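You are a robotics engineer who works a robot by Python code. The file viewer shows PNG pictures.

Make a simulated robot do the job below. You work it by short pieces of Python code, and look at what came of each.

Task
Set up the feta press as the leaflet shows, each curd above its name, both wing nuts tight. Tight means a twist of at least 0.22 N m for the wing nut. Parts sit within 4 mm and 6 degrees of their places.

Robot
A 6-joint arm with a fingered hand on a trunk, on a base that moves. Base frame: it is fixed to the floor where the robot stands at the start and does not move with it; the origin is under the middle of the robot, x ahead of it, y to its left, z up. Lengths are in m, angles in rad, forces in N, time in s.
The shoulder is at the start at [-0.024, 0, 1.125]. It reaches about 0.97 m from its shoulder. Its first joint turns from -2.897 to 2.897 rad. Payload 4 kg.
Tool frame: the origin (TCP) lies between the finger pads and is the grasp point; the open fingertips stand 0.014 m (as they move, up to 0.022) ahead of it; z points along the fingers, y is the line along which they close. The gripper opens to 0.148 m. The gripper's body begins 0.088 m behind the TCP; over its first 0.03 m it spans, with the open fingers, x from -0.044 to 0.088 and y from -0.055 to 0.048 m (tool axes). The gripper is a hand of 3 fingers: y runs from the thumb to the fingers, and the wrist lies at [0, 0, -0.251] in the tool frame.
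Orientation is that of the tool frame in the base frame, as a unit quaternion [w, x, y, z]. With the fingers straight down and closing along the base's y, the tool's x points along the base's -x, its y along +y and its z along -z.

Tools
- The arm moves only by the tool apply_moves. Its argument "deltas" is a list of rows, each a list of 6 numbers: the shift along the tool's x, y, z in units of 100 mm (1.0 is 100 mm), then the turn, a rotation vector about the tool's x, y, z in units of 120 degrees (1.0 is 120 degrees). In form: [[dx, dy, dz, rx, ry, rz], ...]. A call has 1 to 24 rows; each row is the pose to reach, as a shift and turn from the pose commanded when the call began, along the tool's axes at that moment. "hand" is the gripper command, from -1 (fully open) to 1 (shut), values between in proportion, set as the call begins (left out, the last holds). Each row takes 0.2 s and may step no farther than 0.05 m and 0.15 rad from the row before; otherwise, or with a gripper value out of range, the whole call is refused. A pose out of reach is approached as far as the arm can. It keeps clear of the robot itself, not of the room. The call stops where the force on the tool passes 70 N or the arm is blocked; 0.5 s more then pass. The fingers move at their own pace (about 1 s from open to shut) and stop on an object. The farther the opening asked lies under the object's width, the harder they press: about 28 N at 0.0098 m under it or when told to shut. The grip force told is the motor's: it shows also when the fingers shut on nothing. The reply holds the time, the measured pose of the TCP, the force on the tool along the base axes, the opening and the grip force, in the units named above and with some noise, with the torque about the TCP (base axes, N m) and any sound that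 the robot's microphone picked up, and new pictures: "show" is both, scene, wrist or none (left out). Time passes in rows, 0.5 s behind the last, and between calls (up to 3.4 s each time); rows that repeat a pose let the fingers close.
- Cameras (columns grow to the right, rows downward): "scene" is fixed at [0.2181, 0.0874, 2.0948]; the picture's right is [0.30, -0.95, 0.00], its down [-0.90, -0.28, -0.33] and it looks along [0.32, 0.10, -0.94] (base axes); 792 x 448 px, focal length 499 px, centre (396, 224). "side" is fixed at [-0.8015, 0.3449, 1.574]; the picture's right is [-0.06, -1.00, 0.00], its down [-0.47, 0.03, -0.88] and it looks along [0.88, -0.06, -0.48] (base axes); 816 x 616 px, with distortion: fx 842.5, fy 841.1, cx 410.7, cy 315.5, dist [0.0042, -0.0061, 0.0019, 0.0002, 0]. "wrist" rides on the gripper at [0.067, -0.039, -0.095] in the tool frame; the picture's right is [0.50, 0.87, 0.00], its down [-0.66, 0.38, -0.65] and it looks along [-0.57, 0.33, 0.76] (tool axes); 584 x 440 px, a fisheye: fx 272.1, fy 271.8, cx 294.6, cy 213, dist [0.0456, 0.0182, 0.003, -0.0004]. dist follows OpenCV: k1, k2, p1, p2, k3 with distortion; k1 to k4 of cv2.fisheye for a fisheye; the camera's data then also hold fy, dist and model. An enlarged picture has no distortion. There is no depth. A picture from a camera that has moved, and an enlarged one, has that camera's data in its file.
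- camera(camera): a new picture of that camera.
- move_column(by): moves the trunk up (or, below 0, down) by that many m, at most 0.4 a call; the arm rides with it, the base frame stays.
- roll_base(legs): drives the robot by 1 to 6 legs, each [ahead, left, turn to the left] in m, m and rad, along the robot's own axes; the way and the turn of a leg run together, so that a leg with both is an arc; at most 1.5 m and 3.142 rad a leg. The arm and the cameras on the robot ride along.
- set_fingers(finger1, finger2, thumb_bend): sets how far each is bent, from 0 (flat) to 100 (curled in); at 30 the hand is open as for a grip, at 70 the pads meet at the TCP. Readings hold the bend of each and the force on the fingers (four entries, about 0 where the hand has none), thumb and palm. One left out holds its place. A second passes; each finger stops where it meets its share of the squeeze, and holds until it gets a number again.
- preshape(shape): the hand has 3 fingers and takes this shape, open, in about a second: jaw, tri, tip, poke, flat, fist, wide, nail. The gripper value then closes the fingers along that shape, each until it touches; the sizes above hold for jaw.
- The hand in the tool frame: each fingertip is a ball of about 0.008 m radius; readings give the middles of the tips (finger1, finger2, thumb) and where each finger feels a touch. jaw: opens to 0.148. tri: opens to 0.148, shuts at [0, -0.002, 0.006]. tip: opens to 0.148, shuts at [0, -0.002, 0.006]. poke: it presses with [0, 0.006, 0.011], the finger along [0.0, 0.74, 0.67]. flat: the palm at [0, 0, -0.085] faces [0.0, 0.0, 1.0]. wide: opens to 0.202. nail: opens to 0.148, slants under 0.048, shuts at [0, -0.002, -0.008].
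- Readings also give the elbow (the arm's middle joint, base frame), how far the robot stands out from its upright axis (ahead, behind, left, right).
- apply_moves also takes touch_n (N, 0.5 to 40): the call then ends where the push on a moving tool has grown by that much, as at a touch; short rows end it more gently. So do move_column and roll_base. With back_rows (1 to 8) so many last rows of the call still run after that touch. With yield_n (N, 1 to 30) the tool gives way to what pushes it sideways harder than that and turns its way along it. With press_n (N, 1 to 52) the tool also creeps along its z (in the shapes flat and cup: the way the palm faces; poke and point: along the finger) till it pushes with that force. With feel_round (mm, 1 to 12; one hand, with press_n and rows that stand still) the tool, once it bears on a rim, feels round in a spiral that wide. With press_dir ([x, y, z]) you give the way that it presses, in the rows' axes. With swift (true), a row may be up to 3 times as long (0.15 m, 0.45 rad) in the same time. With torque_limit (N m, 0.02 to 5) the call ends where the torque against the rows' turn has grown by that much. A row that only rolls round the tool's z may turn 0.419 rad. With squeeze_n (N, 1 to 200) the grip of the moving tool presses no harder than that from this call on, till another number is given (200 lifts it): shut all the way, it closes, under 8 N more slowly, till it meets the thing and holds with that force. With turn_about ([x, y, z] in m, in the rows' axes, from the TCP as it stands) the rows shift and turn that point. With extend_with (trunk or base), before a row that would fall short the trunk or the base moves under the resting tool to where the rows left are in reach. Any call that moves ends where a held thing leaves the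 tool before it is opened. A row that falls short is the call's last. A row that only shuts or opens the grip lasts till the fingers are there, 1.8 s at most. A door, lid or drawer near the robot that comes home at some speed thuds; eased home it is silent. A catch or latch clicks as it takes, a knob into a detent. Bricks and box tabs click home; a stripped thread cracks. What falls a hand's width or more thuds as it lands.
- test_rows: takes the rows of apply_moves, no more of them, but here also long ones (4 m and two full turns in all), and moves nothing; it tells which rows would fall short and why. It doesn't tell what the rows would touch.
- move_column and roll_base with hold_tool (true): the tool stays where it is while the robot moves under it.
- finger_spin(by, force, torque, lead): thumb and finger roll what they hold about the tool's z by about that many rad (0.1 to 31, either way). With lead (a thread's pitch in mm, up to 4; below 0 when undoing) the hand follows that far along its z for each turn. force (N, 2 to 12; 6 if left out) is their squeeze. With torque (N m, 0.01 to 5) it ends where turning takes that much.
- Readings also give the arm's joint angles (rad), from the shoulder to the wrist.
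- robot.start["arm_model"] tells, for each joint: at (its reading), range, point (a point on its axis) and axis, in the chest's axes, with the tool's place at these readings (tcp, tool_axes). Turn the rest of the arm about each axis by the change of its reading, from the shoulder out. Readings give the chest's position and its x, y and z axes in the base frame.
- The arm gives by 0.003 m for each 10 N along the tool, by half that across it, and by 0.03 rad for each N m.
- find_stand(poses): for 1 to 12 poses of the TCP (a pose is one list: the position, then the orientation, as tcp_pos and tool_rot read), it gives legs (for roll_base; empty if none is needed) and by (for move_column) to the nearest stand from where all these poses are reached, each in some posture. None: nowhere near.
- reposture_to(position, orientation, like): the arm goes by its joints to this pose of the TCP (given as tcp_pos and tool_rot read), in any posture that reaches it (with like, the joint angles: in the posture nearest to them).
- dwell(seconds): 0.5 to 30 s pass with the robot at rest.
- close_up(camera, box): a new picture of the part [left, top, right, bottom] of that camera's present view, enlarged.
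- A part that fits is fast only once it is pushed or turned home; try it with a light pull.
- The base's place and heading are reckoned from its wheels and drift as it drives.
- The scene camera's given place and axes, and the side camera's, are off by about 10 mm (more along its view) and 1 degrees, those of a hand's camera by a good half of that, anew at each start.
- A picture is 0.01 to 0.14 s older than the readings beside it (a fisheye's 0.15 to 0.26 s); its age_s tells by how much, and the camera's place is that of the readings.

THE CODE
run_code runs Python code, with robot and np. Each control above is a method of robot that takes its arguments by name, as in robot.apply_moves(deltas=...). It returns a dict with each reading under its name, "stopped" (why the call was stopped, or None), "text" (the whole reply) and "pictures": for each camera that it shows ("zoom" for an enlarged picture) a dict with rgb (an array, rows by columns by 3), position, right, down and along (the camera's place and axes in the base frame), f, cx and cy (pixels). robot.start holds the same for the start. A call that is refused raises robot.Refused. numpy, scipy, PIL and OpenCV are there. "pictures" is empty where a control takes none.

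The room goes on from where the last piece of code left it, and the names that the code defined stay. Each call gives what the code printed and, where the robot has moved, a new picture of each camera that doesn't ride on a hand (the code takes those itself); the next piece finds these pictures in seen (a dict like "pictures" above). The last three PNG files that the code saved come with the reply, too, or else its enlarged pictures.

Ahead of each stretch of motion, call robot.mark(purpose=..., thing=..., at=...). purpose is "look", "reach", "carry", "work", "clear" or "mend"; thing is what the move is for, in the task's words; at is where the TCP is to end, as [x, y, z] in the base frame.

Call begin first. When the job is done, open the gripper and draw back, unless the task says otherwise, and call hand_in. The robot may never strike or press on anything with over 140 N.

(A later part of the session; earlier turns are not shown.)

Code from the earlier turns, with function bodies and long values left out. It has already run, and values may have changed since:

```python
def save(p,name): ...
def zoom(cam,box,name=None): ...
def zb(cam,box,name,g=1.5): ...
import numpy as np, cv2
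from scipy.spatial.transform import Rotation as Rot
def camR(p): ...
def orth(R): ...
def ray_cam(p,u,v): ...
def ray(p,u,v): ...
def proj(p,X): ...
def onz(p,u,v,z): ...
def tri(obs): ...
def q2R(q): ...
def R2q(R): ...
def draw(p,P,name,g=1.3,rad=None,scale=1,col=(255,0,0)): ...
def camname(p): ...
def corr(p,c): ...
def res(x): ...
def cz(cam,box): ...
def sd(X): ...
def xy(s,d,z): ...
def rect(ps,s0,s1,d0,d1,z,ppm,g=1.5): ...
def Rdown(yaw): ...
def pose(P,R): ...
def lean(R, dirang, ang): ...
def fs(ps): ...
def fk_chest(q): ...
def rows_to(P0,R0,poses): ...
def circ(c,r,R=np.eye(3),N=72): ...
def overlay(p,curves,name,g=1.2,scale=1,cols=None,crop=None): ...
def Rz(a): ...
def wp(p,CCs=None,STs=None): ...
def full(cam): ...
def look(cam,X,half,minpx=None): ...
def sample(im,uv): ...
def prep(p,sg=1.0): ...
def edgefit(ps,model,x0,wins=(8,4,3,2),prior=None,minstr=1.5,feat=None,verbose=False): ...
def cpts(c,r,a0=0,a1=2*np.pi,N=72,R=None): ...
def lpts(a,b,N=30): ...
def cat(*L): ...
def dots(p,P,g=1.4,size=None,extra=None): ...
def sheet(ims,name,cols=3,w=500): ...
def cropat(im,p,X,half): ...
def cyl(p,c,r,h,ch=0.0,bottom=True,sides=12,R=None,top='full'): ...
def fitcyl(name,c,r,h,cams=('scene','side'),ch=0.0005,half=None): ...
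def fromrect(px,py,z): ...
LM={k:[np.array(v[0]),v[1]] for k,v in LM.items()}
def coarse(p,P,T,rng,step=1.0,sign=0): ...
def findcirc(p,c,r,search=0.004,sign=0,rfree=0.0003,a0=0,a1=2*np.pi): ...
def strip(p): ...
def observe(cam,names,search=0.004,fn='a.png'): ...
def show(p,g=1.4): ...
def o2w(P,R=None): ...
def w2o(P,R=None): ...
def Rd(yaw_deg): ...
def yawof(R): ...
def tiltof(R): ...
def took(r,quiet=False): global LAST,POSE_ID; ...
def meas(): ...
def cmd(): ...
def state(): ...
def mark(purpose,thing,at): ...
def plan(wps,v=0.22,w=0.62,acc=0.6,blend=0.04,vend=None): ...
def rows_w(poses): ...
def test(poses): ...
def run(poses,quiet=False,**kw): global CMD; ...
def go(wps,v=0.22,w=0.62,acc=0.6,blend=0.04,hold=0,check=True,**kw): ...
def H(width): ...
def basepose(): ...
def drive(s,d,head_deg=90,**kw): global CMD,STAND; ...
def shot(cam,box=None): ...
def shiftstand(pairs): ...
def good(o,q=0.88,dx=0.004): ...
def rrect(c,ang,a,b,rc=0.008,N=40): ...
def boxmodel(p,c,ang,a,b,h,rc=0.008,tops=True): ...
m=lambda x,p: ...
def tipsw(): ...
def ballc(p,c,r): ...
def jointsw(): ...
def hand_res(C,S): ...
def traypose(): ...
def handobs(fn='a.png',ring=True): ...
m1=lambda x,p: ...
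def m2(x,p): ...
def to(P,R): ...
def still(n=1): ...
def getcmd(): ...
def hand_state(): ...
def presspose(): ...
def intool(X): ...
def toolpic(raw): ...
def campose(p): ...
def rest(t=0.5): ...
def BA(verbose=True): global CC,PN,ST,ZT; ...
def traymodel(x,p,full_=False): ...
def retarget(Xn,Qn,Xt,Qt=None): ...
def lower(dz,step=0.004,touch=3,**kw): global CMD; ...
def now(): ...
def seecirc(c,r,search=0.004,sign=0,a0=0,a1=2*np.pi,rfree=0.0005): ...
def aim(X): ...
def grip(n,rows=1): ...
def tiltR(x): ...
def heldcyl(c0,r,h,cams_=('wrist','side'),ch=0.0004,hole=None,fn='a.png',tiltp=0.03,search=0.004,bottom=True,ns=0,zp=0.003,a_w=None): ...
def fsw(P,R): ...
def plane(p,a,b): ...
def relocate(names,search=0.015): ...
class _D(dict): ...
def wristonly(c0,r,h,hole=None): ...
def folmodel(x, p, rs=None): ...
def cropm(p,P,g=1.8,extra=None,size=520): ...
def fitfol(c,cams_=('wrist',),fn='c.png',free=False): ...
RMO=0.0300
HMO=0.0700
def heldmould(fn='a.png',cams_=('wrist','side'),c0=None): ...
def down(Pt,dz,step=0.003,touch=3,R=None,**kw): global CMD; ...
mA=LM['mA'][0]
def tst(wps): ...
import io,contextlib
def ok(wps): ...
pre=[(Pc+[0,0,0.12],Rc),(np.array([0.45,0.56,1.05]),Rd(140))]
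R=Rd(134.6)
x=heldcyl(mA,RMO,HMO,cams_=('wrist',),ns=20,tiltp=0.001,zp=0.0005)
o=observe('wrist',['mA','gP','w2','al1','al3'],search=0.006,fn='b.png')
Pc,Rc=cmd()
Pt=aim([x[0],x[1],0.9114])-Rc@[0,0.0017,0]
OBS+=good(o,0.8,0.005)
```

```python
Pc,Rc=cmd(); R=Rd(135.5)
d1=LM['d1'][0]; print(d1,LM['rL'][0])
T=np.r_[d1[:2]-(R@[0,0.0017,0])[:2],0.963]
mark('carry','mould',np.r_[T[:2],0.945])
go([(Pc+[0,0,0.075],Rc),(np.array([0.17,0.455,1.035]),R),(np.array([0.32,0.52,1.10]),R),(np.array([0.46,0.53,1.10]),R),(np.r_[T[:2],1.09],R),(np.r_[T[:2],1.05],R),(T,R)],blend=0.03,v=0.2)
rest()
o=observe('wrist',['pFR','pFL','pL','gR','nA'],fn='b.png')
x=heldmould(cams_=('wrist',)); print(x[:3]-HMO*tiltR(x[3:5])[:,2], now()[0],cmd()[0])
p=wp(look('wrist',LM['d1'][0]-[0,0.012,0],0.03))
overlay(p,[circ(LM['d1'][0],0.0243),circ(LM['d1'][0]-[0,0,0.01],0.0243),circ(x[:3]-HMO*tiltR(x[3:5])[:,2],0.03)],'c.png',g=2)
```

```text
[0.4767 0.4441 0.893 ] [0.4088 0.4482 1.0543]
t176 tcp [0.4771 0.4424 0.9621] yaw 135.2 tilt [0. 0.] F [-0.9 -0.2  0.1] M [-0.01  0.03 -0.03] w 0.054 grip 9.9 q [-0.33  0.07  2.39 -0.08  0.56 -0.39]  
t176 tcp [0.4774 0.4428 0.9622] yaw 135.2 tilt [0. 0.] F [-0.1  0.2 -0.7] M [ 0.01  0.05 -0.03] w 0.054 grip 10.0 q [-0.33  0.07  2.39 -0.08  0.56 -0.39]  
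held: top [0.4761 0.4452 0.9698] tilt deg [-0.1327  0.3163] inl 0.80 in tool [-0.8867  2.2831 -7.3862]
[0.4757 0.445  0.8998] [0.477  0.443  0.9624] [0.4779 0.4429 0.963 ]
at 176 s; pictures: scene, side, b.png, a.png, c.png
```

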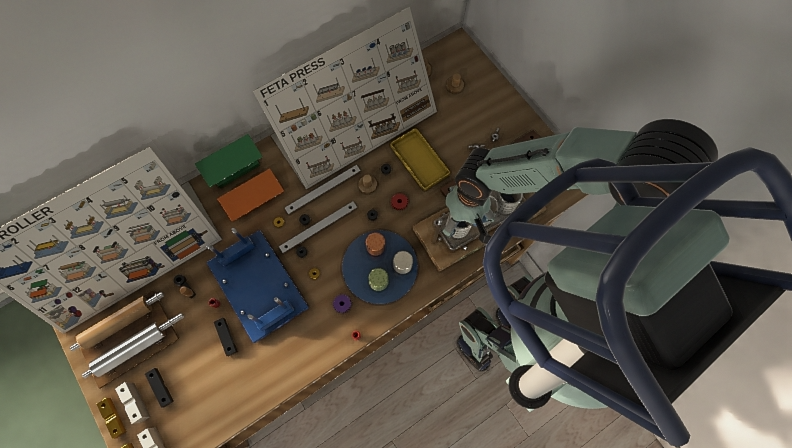

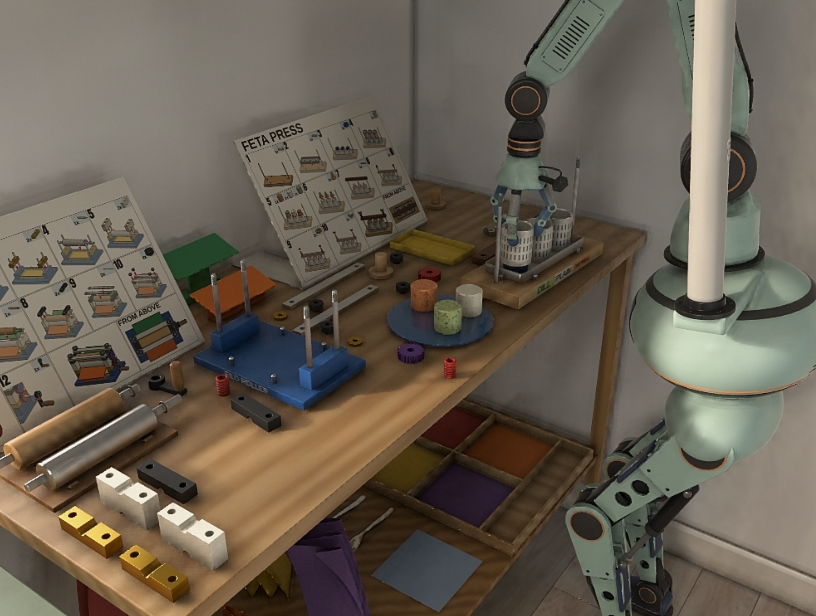

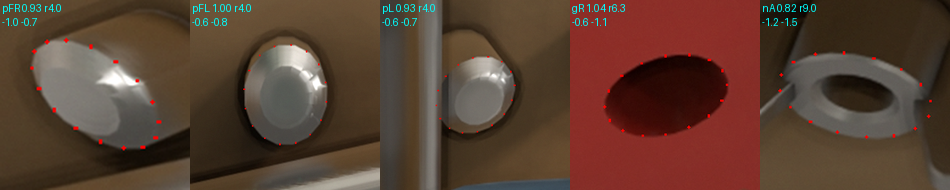

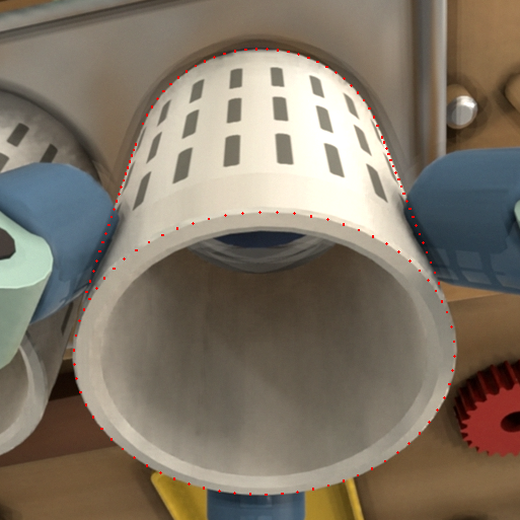

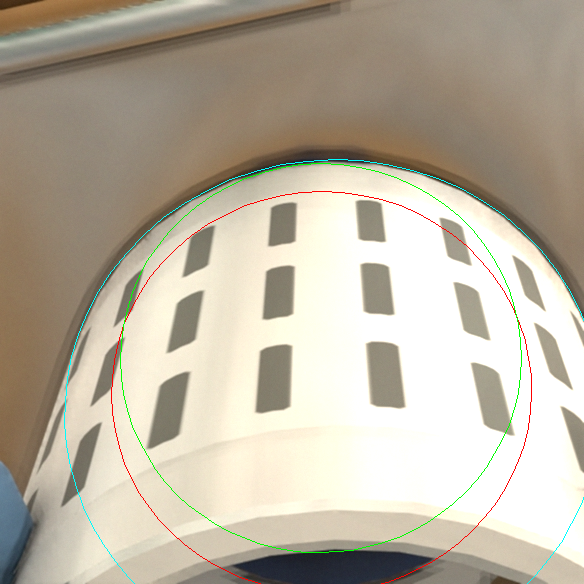

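```python
Pc,Rc=cmd()
r=down(Pc+[0.0003,-0.0014,0],0.021)
rest(); x=heldmould(cams_=('wrist',)); print(now()[0],cmd()[0]); hand_state()
# curds from the fixed cameras
for nm,c in dict(green=(0.245,0.45),white=(0.32,0.45),orange=(0.29,0.53)).items(): pass
show(look('scene',[0.285,0.48,0.89],0.09)).save('b.png'); show(look('side',[0.285,0.48,0.88],0.09)).save('c.png')
```

```text
t178 tcp [0.4779 0.4411 0.9452] yaw 135.2 tilt [-0.1  0.1] F [0.4 0.5 1.3] M [ 0.02  0.02 -0.01] w 0.054 grip 9.9 q [-0.33  0.11  2.4  -0.08  0.5  -0.38] STOP: stopped in row 7: the force on the tool changed by as much as was asked; the commanded pose now lies on the row's line, as far along as the tool got 
t179 tcp [0.4779 0.4411 0.9452] yaw 135.2 tilt [-0.1  0.1] F [-0.9 -0.3  1.3] M [-0.03  0.03 -0.02] w 0.054 grip 9.7 q [-0.33  0.11  2.4  -0.08  0.5  -0.39]  
held: top [0.4764 0.4454 0.9527] tilt deg [-0.6943  0.0133] inl 0.76 in tool [-0.7494  2.6943 -7.8037]
[0.4778 0.4429 0.9449] [0.4782 0.4415 0.9451]
tips [[0.0298, 0.0182, 0.0063], [-0.0301, 0.0183, 0.0058], [0.0001, -0.0335, 0.0053]] forces [9.3, 9.5, 0.1, 0.1, 7.1, 0.0] touch [[0.0264, 0.016, 0.0072], [-0.0257, 0.0154, 0.0063], [-0.0002, -0.0276, 0.0047]]
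at 179 s; pictures: scene, side, a.png, b.png, c.png
```

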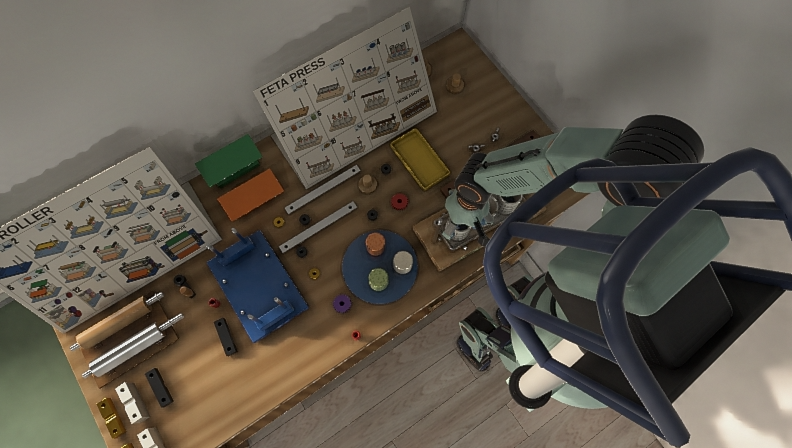

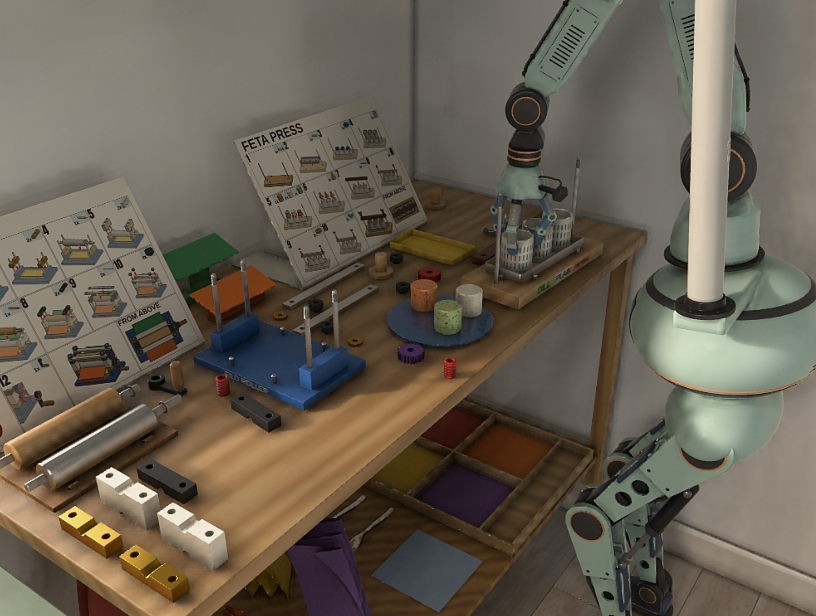

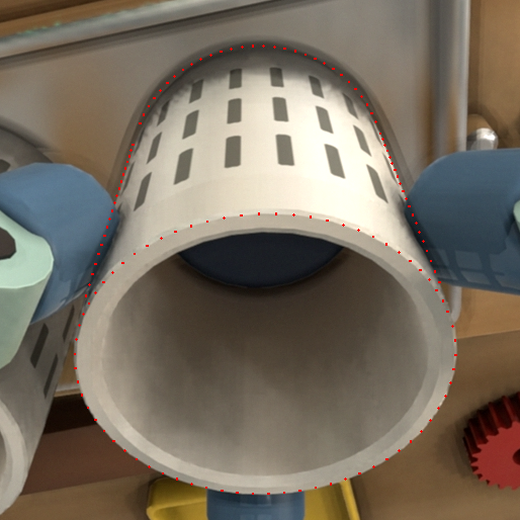

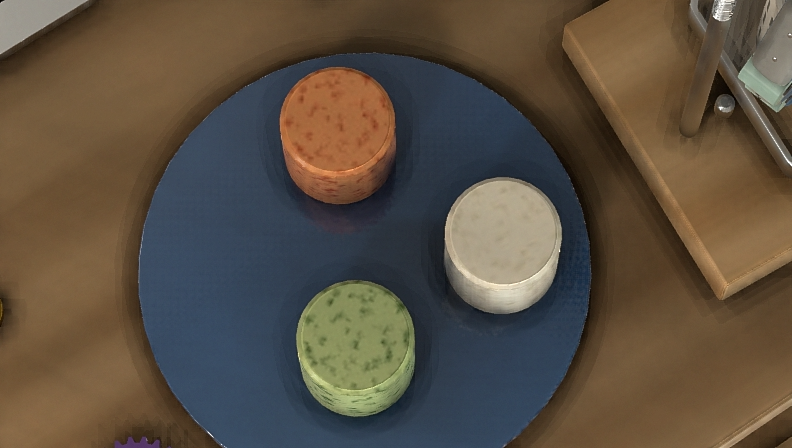

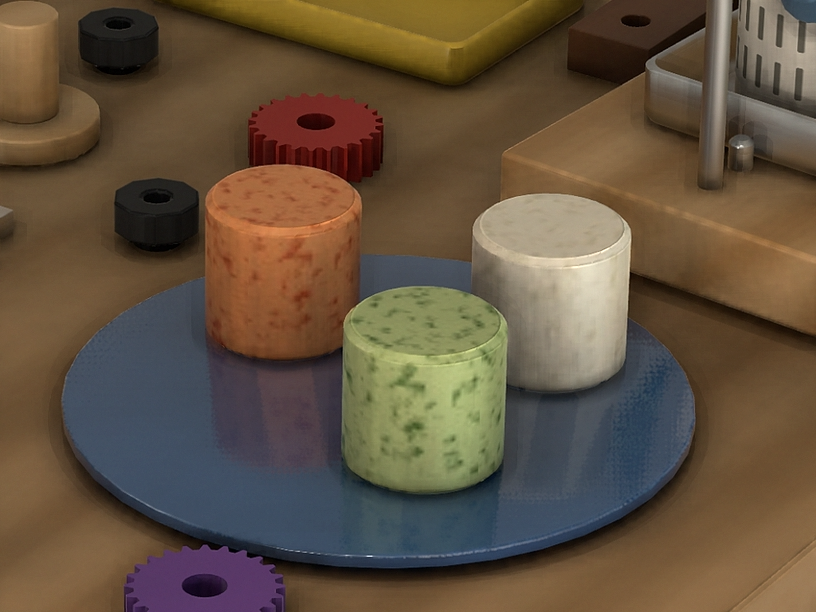

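```python
ps=[wp(look('scene',[0.285,0.48,0.89],0.09)),wp(look('side',[0.285,0.48,0.88],0.09))]
uv=dict(green=((356,336),(425,322)),white=((503,232),(552,228)),orange=((338,120),(284,198)))
CUR={}; ims=[]
for k,(a,b) in uv.items():
    c=onz(ps[0],*a,0.897); c2=onz(ps[1],*b,0.897)
    m=lambda x,p: cyl(p,x[:3],x[3],x[4],0.0012,True,10)
    x,inf=edgefit(ps,m,np.r_[c,0.024,0.044],wins=(10,6,4,3,2),prior=[.005,.005,.003,.001,.002])
    CUR[k]=x; print(k,c,c2,x,inf['inl'])
    ims+=[cropm(p,m(x,p)[0],g=1.3,size=400) for p in ps]
sheet(ims,'a.png',3,400)
```

```text
green [0.2451 0.4492 0.897 ] [0.2516 0.4531 0.897 ] [0.2446 0.4491 0.9014 0.0235 0.046 ] 0.6791666666666667
white [0.3177 0.4514 0.897 ] [0.3243 0.4546 0.897 ] [0.3176 0.4512 0.9013 0.0235 0.0472] 0.7083333333333334
orange [0.2889 0.5279 0.897 ] [0.2953 0.5315 0.897 ] [0.2881 0.5276 0.9019 0.0233 0.0479] 0.7375
at 179 s; pictures: a.png
```

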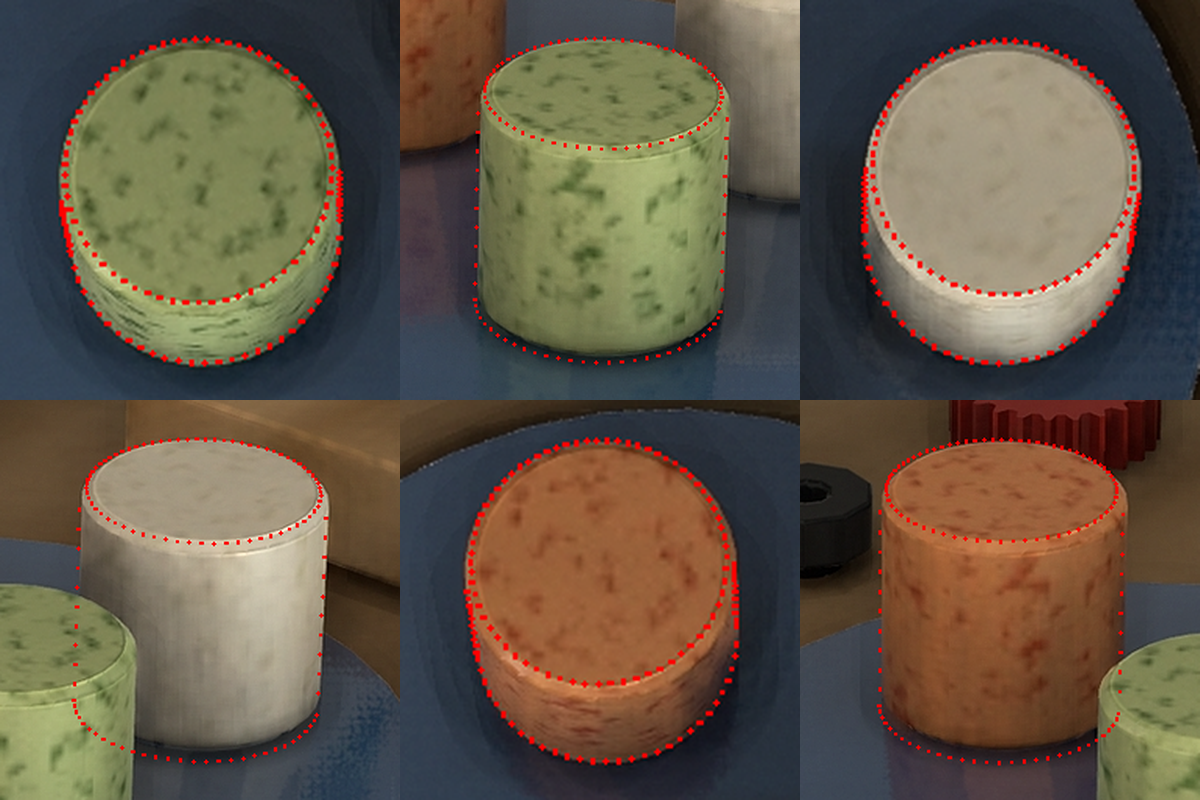

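```python
from scipy.spatial.transform import Slerp
def handpts(w):
    r=w/2+0.008; L=[]
    prof=np.array([[r,0.006],[r+0.018,-0.016],[0.052+0.4*r,-0.048],[0.04,-0.088]])
    for a in (30,150,270):
        u=np.array([np.cos(np.radians(a)),np.sin(np.radians(a)),0])
        for i in range(3):
            for t in np.linspace(0,1,6):
                q=prof[i]*(1-t)+prof[i+1]*t; L.append(np.r_[u*q[0]+[0,0,q[1]],0.012 if i or t>0.3 else 0.010])
    for a in np.arange(0,360,20):
        for z in (-0.095,-0.115,-0.135): L.append([0.04*np.cos(np.radians(a)),0.04*np.sin(np.radians(a)),z,0.012])
    for t in (0.05,0.065,0.08,0.095): L.append([t*0.866,-t*0.5,-0.108,0.02 if t>0.07 else 0.01])
    return np.array(L)
def clearance(wps,w,held=None,rods=None):
    Hp=handpts(w)
    if held is not None:
        r,z0,z1=held; Hp=np.vstack([Hp]+[[(r-0.003)*np.cos(a),(r-0.003)*np.sin(a),z,0.003] for a in np.radians(np.arange(0,360,15)) for z in np.linspace(z0,z1-0.003,6)])
    rods=rods or [LM['rL'][0],LM['rR'][0]]; W=[cmd()]+list(wps); out=[]
    for (P0,R0),(P1,R1) in zip(W[:-1],W[1:]):
        sl=Slerp([0,1],Rot.from_matrix([R0,R1])); m=9
        for t in np.linspace(0,1,30):
            X=np.array(P0)*(1-t)+np.array(P1)*t+Hp[:,:3]@sl(t).as_matrix().T
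            for rd in rods:
                d=np.hypot(np.hypot(*(X[:,:2]-rd[:2]).T),np.maximum(0,X[:,2]-rd[2]))-0.004-Hp[:,3]; m=min(m,d.min())
        out.append(round(m*1e3))
    return out
Pc,Rc=cmd(); c=CUR['white']; R=Rd(86)
wps=[(Pc+[0,0,0.135],Rc),(np.array([0.43,0.445,1.10]),Rd(122)),(np.array([0.34,0.45,1.095]),Rd(95)),(np.r_[c[:2],1.03],R),(np.r_[c[:2],0.935],R)]
print(clearance(wps,0.068))
mark('clear','mould',Pc+[0,0,0.13])
run(still(1),hand=H(0.068))
mark('reach','white curd',np.r_[c[:2],0.9005])
go(wps,blend=0.025)
rest()
x=heldcyl(c[:3],0.0235,0.044,cams_=('wrist',),ch=0.0012,ns=12,tiltp=0.001,zp=0.001)
show(full('wrist')).save('b.png')
show(look('side',[0.546,0.437,0.92],0.09)).save('c.png')
```

```text
[9, 18, 31, 30, 28]
t180 tcp [0.4779 0.4409 0.945 ] yaw 135.2 tilt [0. 0.] F [ 0.6  0.2 -0.6] M [0.   0.   0.02] w 0.0687 grip 0.0 q [-0.33  0.11  2.4  -0.08  0.5  -0.38]  
t183 tcp [0.3184 0.4514 0.9348] yaw 85.9 tilt [ 0.3 -0. ] F [ 0.2 -0.2  0.6] M [-0.01  0.02  0.03] w 0.0688 grip 0.3 q [-0.7   0.32  2.13 -0.16  0.6   0.91]  
t184 tcp [0.318  0.4515 0.9343] yaw 85.9 tilt [0.1 0. ] F [ 0.2 -0.4 -0.6] M [-0.01  0.03  0.  ] w 0.0688 grip 0.0 q [-0.7   0.32  2.13 -0.16  0.6   0.91]  
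held: top [0.3183 0.4511 0.9005] tilt deg [-0.0001  1.4589] inl 0.66 in tool [-0.0556 -0.6699 32.8049]
at 184 s; pictures: scene, side, a.png, b.png, c.png
```

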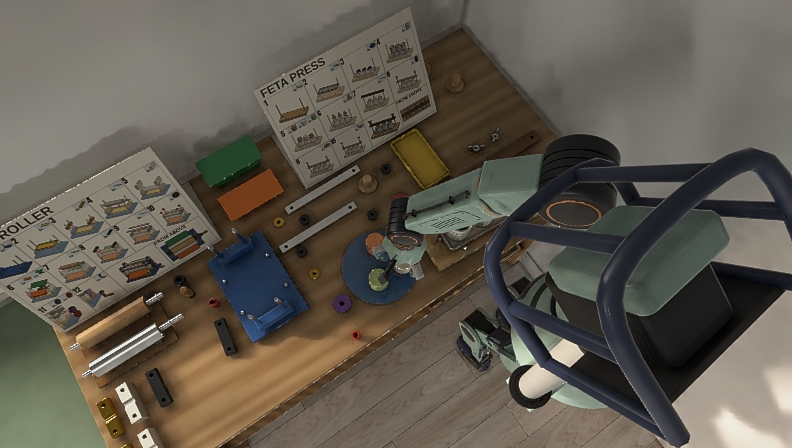

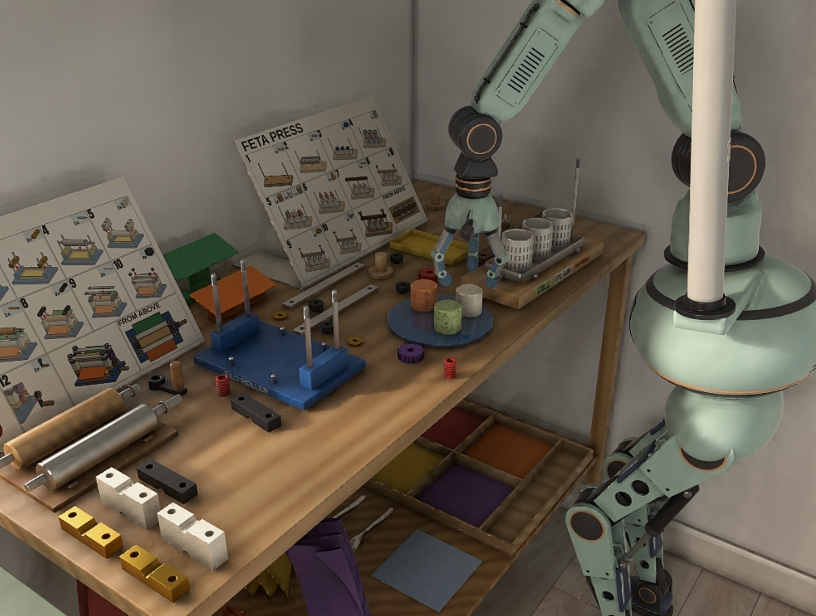

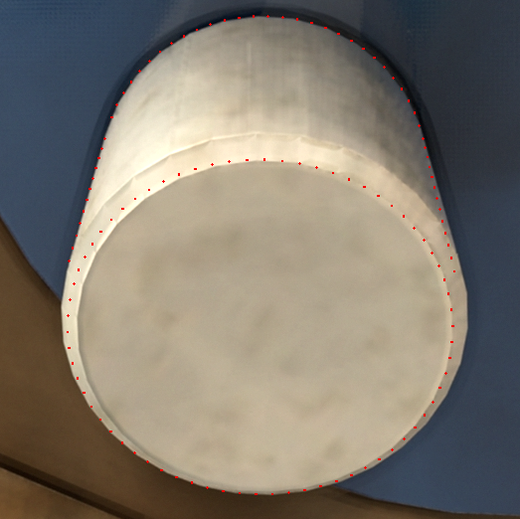

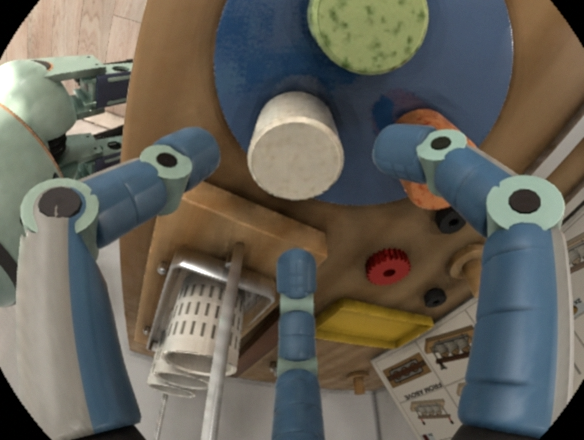

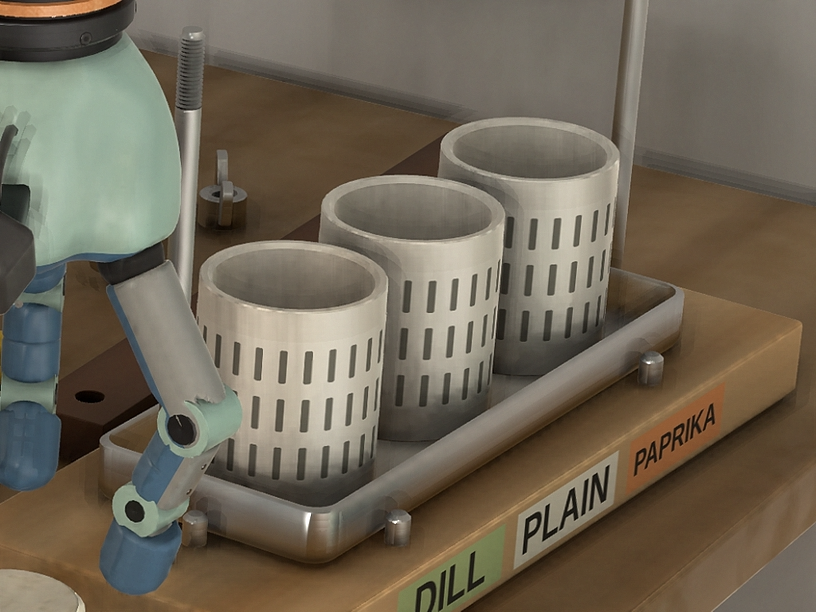

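```python
def curdmodel(x,p,RC=0.024,HC=0.044,ch=0.0025):
    Q=tiltR(x[3:5]); z=Q[:,2]; c=x[:3]
    v=Q.T@(p['position']-c); a=np.arctan2(v[1],v[0]); b=np.arccos(min(0.95,RC/max(np.hypot(v[0],v[1]),1e-6)))
    L=[cpts(c,RC-ch,N=60,R=Q),cpts(c-z*ch,RC,a-b-0.6,a+b+0.6,40,Q),cpts(c-z*(HC-ch),RC,a-b,a+b,30,Q)]
    for sg in (-1,1):
        o_=RC*(np.cos(a+sg*b)*Q[:,0]+np.sin(a+sg*b)*Q[:,1]); L.append(lpts(c+o_-z*HC*0.15,c+o_-z*HC*0.85,12))
    return cat(*L)
def fitcurd(c0,cams_=('wrist',),fn='a.png',tp=0.03,free=False):
    ps=[wp(look(cm,np.array(c0)-[0,0,0.022],0.038,minpx=30 if cm=='wrist' else None)) for cm in cams_]
    x0=np.r_[c0,0,0]; p=ps[0]; ppm=p['f']/np.linalg.norm(np.array(c0)-p['position']); sh,_=coarse(p,*curdmodel(x0,p),0.004*ppm,max(1,0.004*ppm/15))
    x0[:3]=onz(p,*(proj(p,c0)+sh),c0[2])
    if free:
        m=lambda x,p: curdmodel(np.r_[x[:3],0,0],p,*x[3:]); x,inf=edgefit(ps,m,np.r_[x0[:3],0.024,0.044,0.0025],wins=(7,5,4,3,2),prior=[.005,.005,.003,.001,.002,.001],minstr=0.8)
    else:
        m=curdmodel; x,inf=edgefit(ps,m,x0,wins=(7,5,4,3,2),prior=[.005,.005,.003,tp,tp],minstr=0.8)
    sheet([cropm(p,m(x,p)[0],g=1.3) for p in ps],fn,3,520); P,R=now()
    print('curd',x,'inl %.2f'%inf['inl'],'in tool',R.T@(x[:3]-P)*1e3); return x
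x=fitcurd(x[:3],('wrist','side'),free=True,fn='b.png')
Pc,Rc=cmd()
Pt=aim([x[0],x[1],0.898])-Rc@[0,0.0015,0]; print(Pt,Pc)
mark('reach','white curd',Pt)
go([(Pt,Rc)],v=0.12)
grip(6)
rest(); xh=fitcurd(x[:3])
```

```text
curd [0.3171 0.451  0.902  0.0235 0.0451 0.0021] inl 0.81 in tool [ 1.158  -0.8674 31.2944]
[0.3164 0.4488 0.8997] [0.3176 0.4512 0.935 ]
t184 tcp [0.318  0.4482 0.8988] yaw 85.9 tilt [ 0.3 -0. ] F [-0.9 -0.2  0.4] M [ 0.02  0.03 -0.02] w 0.0688 grip 0.0 q [-0.7   0.4   2.14 -0.18  0.51  0.93]  
t186 tcp [0.3177 0.4486 0.899 ] yaw 85.9 tilt [0.1 0. ] F [-0.  -0.6  0. ] M [-0.03  0.01 -0.03] w 0.0439 grip 5.7 q [-0.7   0.4   2.14 -0.18  0.51  0.93]  
tips [[0.0253, 0.0148, 0.0065], [-0.0254, 0.0133, 0.0066], [-0.0005, -0.0297, 0.0052]] forces [5.1, 5.0, 0.1, 0.1, 4.2, 0.0] touch [[0.02, 0.012, 0.006], [-0.0206, 0.0116, 0.0064], [0.001, -0.0233, 0.0048]]
t187 tcp [0.3177 0.4486 0.899 ] yaw 85.9 tilt [0.1 0. ] F [ 0.8 -0.4  0.8] M [ 0.01 -0.    0.  ] w 0.0442 grip 5.9 q [-0.7   0.4   2.14 -0.18  0.51  0.93]  
curd [ 0.3164  0.4508  0.903  -0.0036  0.0008] inl 0.58 in tool [ 0.0471  0.0616 -3.182 ]
at 187 s; pictures: scene, side, b.png, a.png
```

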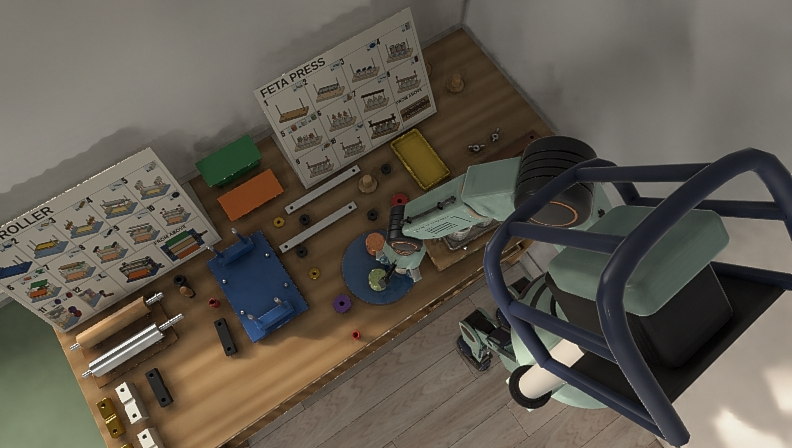

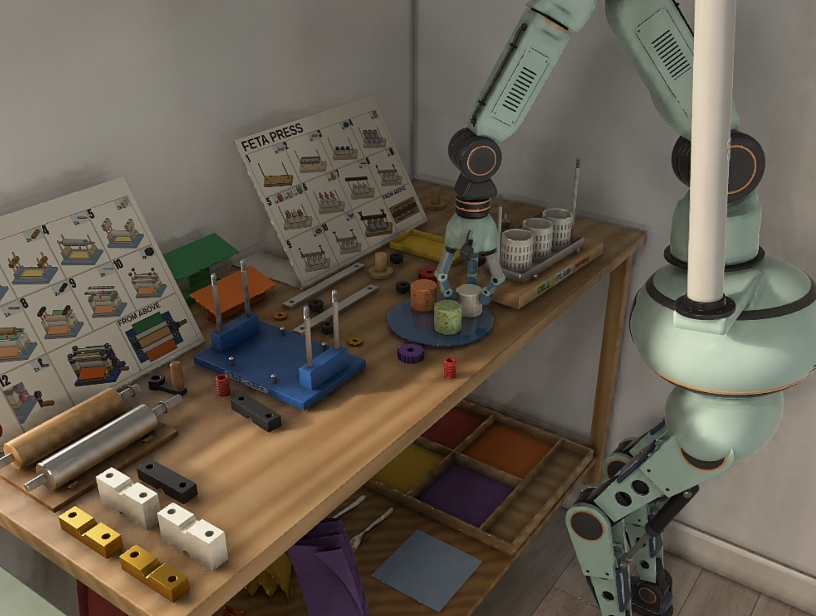

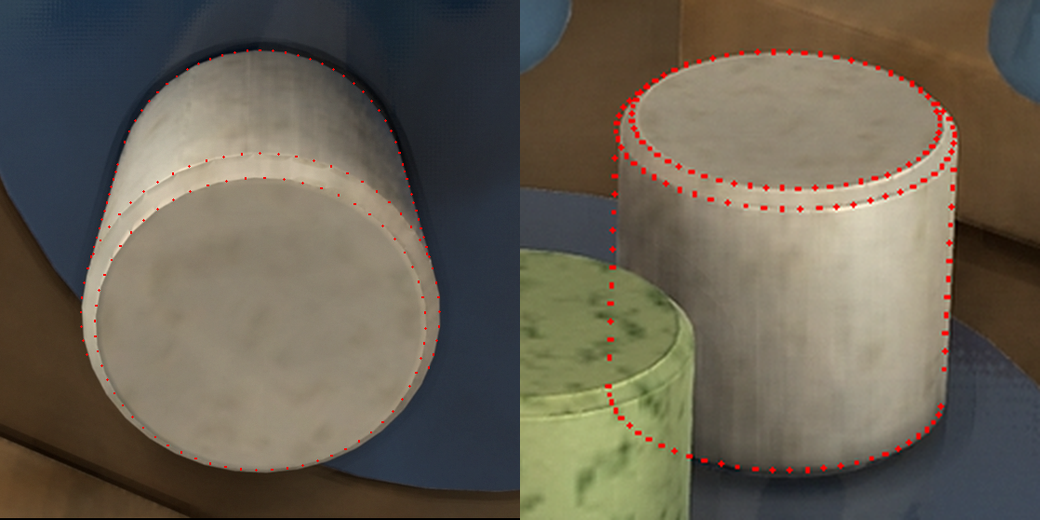

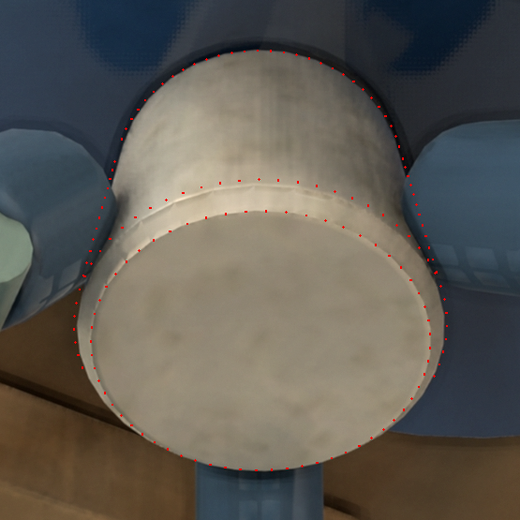

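```python
curdmodel.__defaults__=(0.0235,0.045,0.0021)
Pc,Rc=cmd(); R=Rd(115)
T=np.r_[0.5466,0.438,1.001]-R@[0,0.0003,0]
wps=[(Pc+[0,0,0.16],Rc),(np.array([0.36,0.449,1.125]),Rd(92)),(np.array([0.47,0.444,1.125]),Rd(106)),(np.r_[T[:2],1.06],R),(T,R)]
print(clearance(wps,0.047,(0.0235,-0.003,0.042)))
mark('carry','white curd',np.r_[T[:2],0.969])
go(wps,blend=0.03,v=0.2)
rest()
def seemould(c0,fn='b.png'):
    # near half of the outer top edge + side lines + bottom
    p=wp(look('wrist',np.r_[c0[:2],0.935],0.045,minpx=30))
    def m(x,p):
        c=np.r_[x[:2],0.9525+x[2]]; v=p['position']-c; a=np.arctan2(v[1],v[0]); b=np.arccos(RMO/np.hypot(v[0],v[1]))
        L=[cpts(c,RMO-0.0003,a-1.9,a+1.9,60),cpts(c,0.0273,a-1.7,a+1.7,40)]
        for sg in (-1,1):
            o_=RMO*np.array([np.cos(a+sg*b),np.sin(a+sg*b),0]); L.append(lpts(c+o_-[0,0,0.005],c+o_-[0,0,0.045],14))
        return cat(*L)
    x0=np.r_[c0[:2],0]; ppm=p['f']/np.linalg.norm(np.r_[c0[:2],0.9525]-p['position']); sh,_=coarse(p,*m(x0,p),0.003*ppm,max(1,0.003*ppm/15))
    x0[:2]=onz(p,*(proj(p,np.r_[c0[:2],0.9525])+sh),0.9525)[:2]
    x,inf=edgefit([p],m,x0,wins=(6,4,3,2),prior=[.005,.005,.0007],minstr=0.8)
    cropm(p,m(x,p)[0],g=1.3).save(fn); print('mould',x,'inl %.2f'%inf['inl']); return x
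P,R_=now(); xh=fitcurd(P+R_@[0,0,-0.003]); xm=seemould(T)
show(full('wrist')).save('c.png')
```

```text
[29, 34, 25, 45, 58]
t190 tcp [0.5456 0.436  1.0002] yaw 115.1 tilt [-0.  -0.2] F [-0.7 -0.9 -0.4] M [ 0.01 -0.    0.01] w 0.0441 grip 6.1 q [-0.12 -0.07  2.41 -0.03  0.68 -0.3 ]  
t190 tcp [0.5455 0.4361 1.0005] yaw 115.1 tilt [-0.  -0.2] F [ 0.  -0.5 -0.6] M [-0.01 -0.01  0.  ] w 0.0441 grip 6.1 q [-0.12 -0.07  2.41 -0.03  0.68 -0.3 ]  
curd [ 0.5453  0.4369  1.0045 -0.0004 -0.0013] inl 0.81 in tool [ 0.6517 -0.1217 -3.5983]
mould [0.5482 0.4394 0.0011] inl 0.57
at 191 s; pictures: scene, side, a.png, b.png, c.png
```

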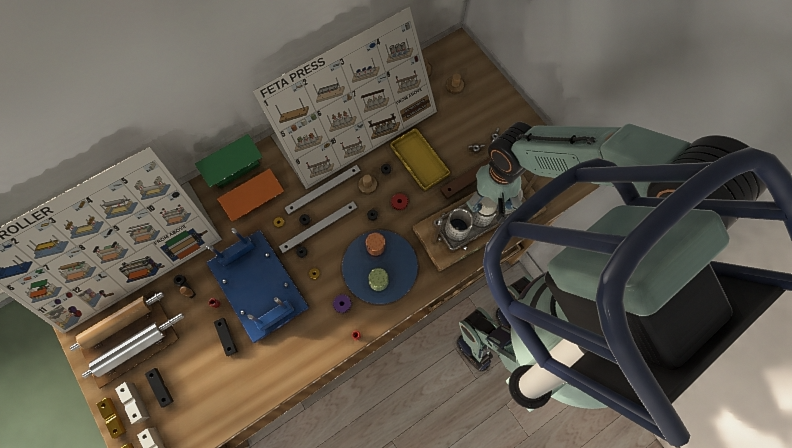

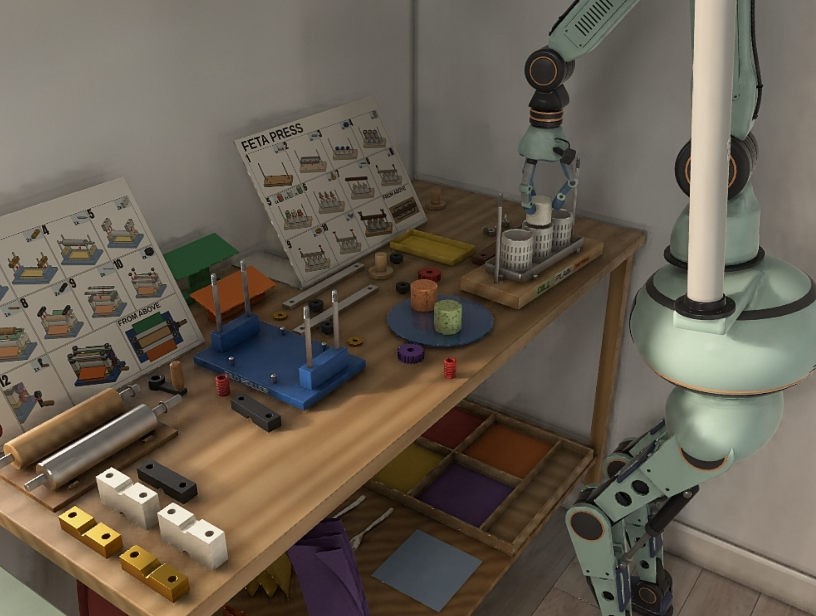

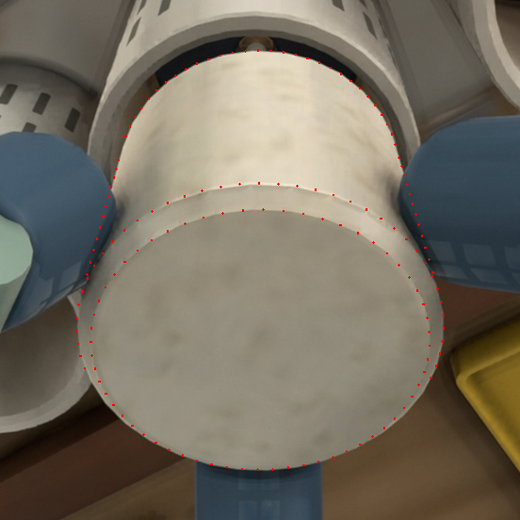

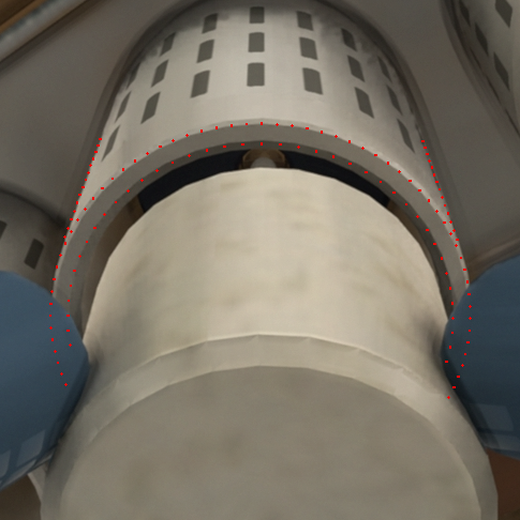

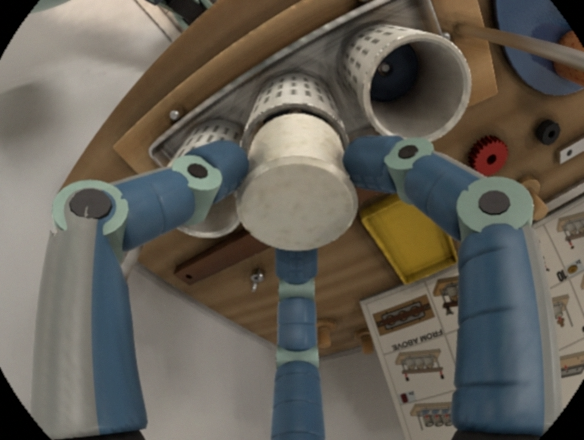

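```python
Pc,Rc=cmd(); P,_=now()
sh=np.r_[0.5477-xh[0],0.4388-xh[1],0]; print(sh)
dz=P[2]-0.9688
r=down(Pc+sh,dz,step=0.004,touch=2.5)
rest(); P,R_=now(); xh=fitcurd(P+R_@[0,0,-0.003]); hand_state(); print(P)
show(look('side',[0.546,0.437,0.96],0.05)).save('b.png')
```

```text
[0.0024 0.0019 0.    ]
t193 tcp [0.5498 0.4391 0.9683] yaw 115.1 tilt [-0.  -0.2] F [-0.2  0.6 -0.3] M [-0.02 -0.01  0.01] w 0.0447 grip 6.9 q [-0.1   0.01  2.43 -0.03  0.57 -0.31]  
t193 tcp [0.5497 0.439  0.9683] yaw 115.1 tilt [-0.  -0.2] F [ 0.7  0.3 -0.4] M [ 0.    0.   -0.01] w 0.0447 grip 5.9 q [-0.1   0.01  2.43 -0.03  0.57 -0.31]  
curd [ 0.5498  0.4417  0.9736  0.0075 -0.0062] inl 0.73 in tool [ 0.3909  0.0779 -3.5963]
tips [[0.0252, 0.0136, 0.0059], [-0.0249, 0.0139, 0.0051], [-0.0004, -0.0292, 0.0052]] forces [5.0, 4.9, 0.0, 0.0, 4.5, 0.0] touch [[0.0209, 0.0121, 0.0065], [-0.0201, 0.0105, 0.0045], [0.0013, -0.0239, 0.0047]]
[0.5502 0.4418 0.97  ]
at 193 s; pictures: scene, side, a.png, b.png
```

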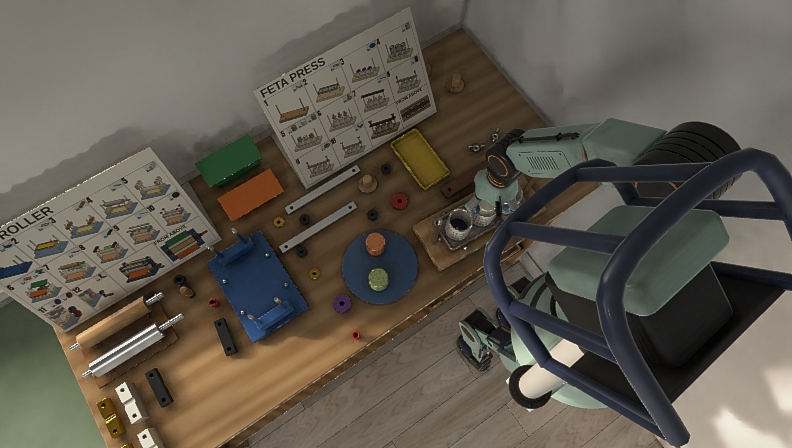

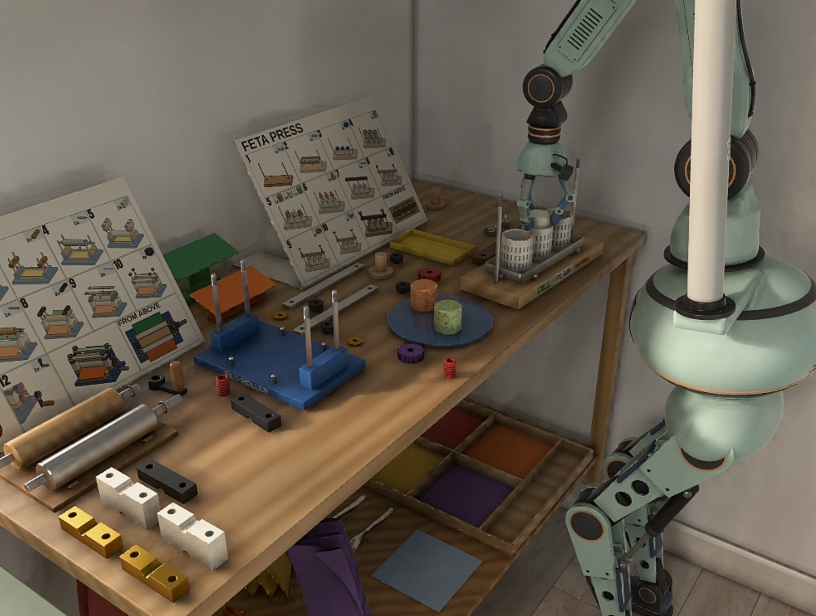

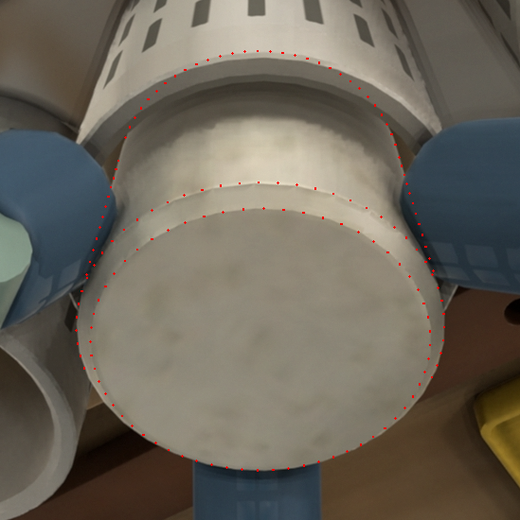

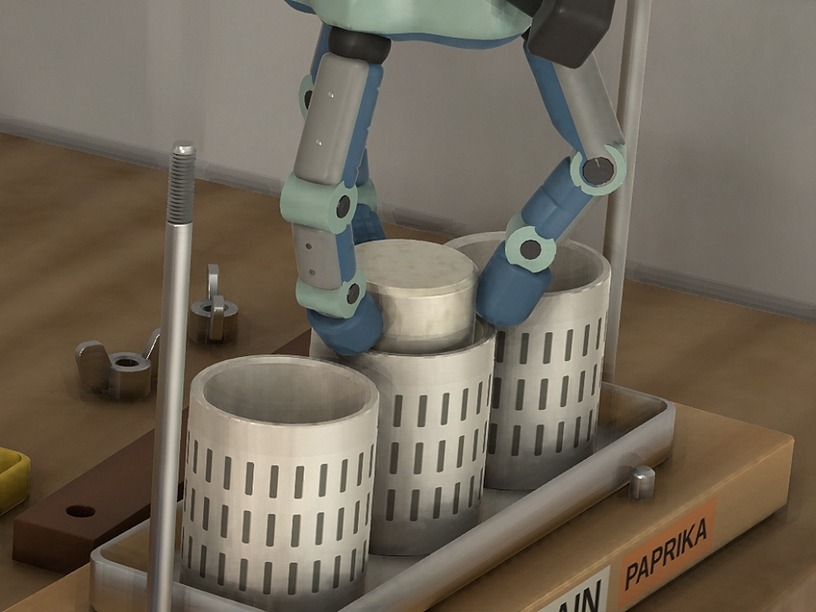

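```python
Pc,Rc=cmd(); c=CUR['orange']; R=Rd(115.6)
wps=[(Pc+[0,0,0.04],Rc),(np.array([0.50,0.55,1.025]),R),(np.array([0.38,0.56,1.02]),R),(np.r_[c[:2],0.99],R),(np.r_[c[:2],0.935],R)]
print(clearance(wps,0.068))
mark('clear','white curd',Pc+[0,0,0.04])
run(still(1),hand=H(0.066))
show(full('wrist')).save('b.png')
mark('reach','orange curd',np.r_[c[:2],0.899])
go(wps,blend=0.025)
rest()
x=fitcurd(np.r_[c[:2],0.902],tp=0.0005)
show(look('scene',[0.546,0.437,0.95],0.09)).save('c.png')
```

```text
[56, 49, 36, 31, 77]
t194 tcp [0.5497 0.439  0.9686] yaw 115.1 tilt [-0.  -0.2] F [0.9 0.1 0.4] M [-0.01  0.06  0.03] w 0.0663 grip 0.0 q [-0.1   0.01  2.43 -0.03  0.57 -0.31]  
t197 tcp [0.288  0.529  0.9323] yaw 115.6 tilt [ 0.1 -0.1] F [ 0.   0.6 -0.3] M [ 0.04 -0.03  0.01] w 0.0664 grip 0.1 q [-0.65  0.47  1.84 -0.12  0.73  0.29]  
t198 tcp [0.2879 0.529  0.9321] yaw 115.6 tilt [ 0.1 -0.1] F [0.6 0.7 0.7] M [ 0.03  0.04 -0.04] w 0.0664 grip 0.1 q [-0.65  0.47  1.84 -0.12  0.73  0.29]  
curd [ 0.2882  0.5266  0.9037  0.     -0.0001] inl 0.84 in tool [ 1.9129 -2.7854 30.6335]
at 198 s; pictures: scene, side, b.png, a.png, c.png
```

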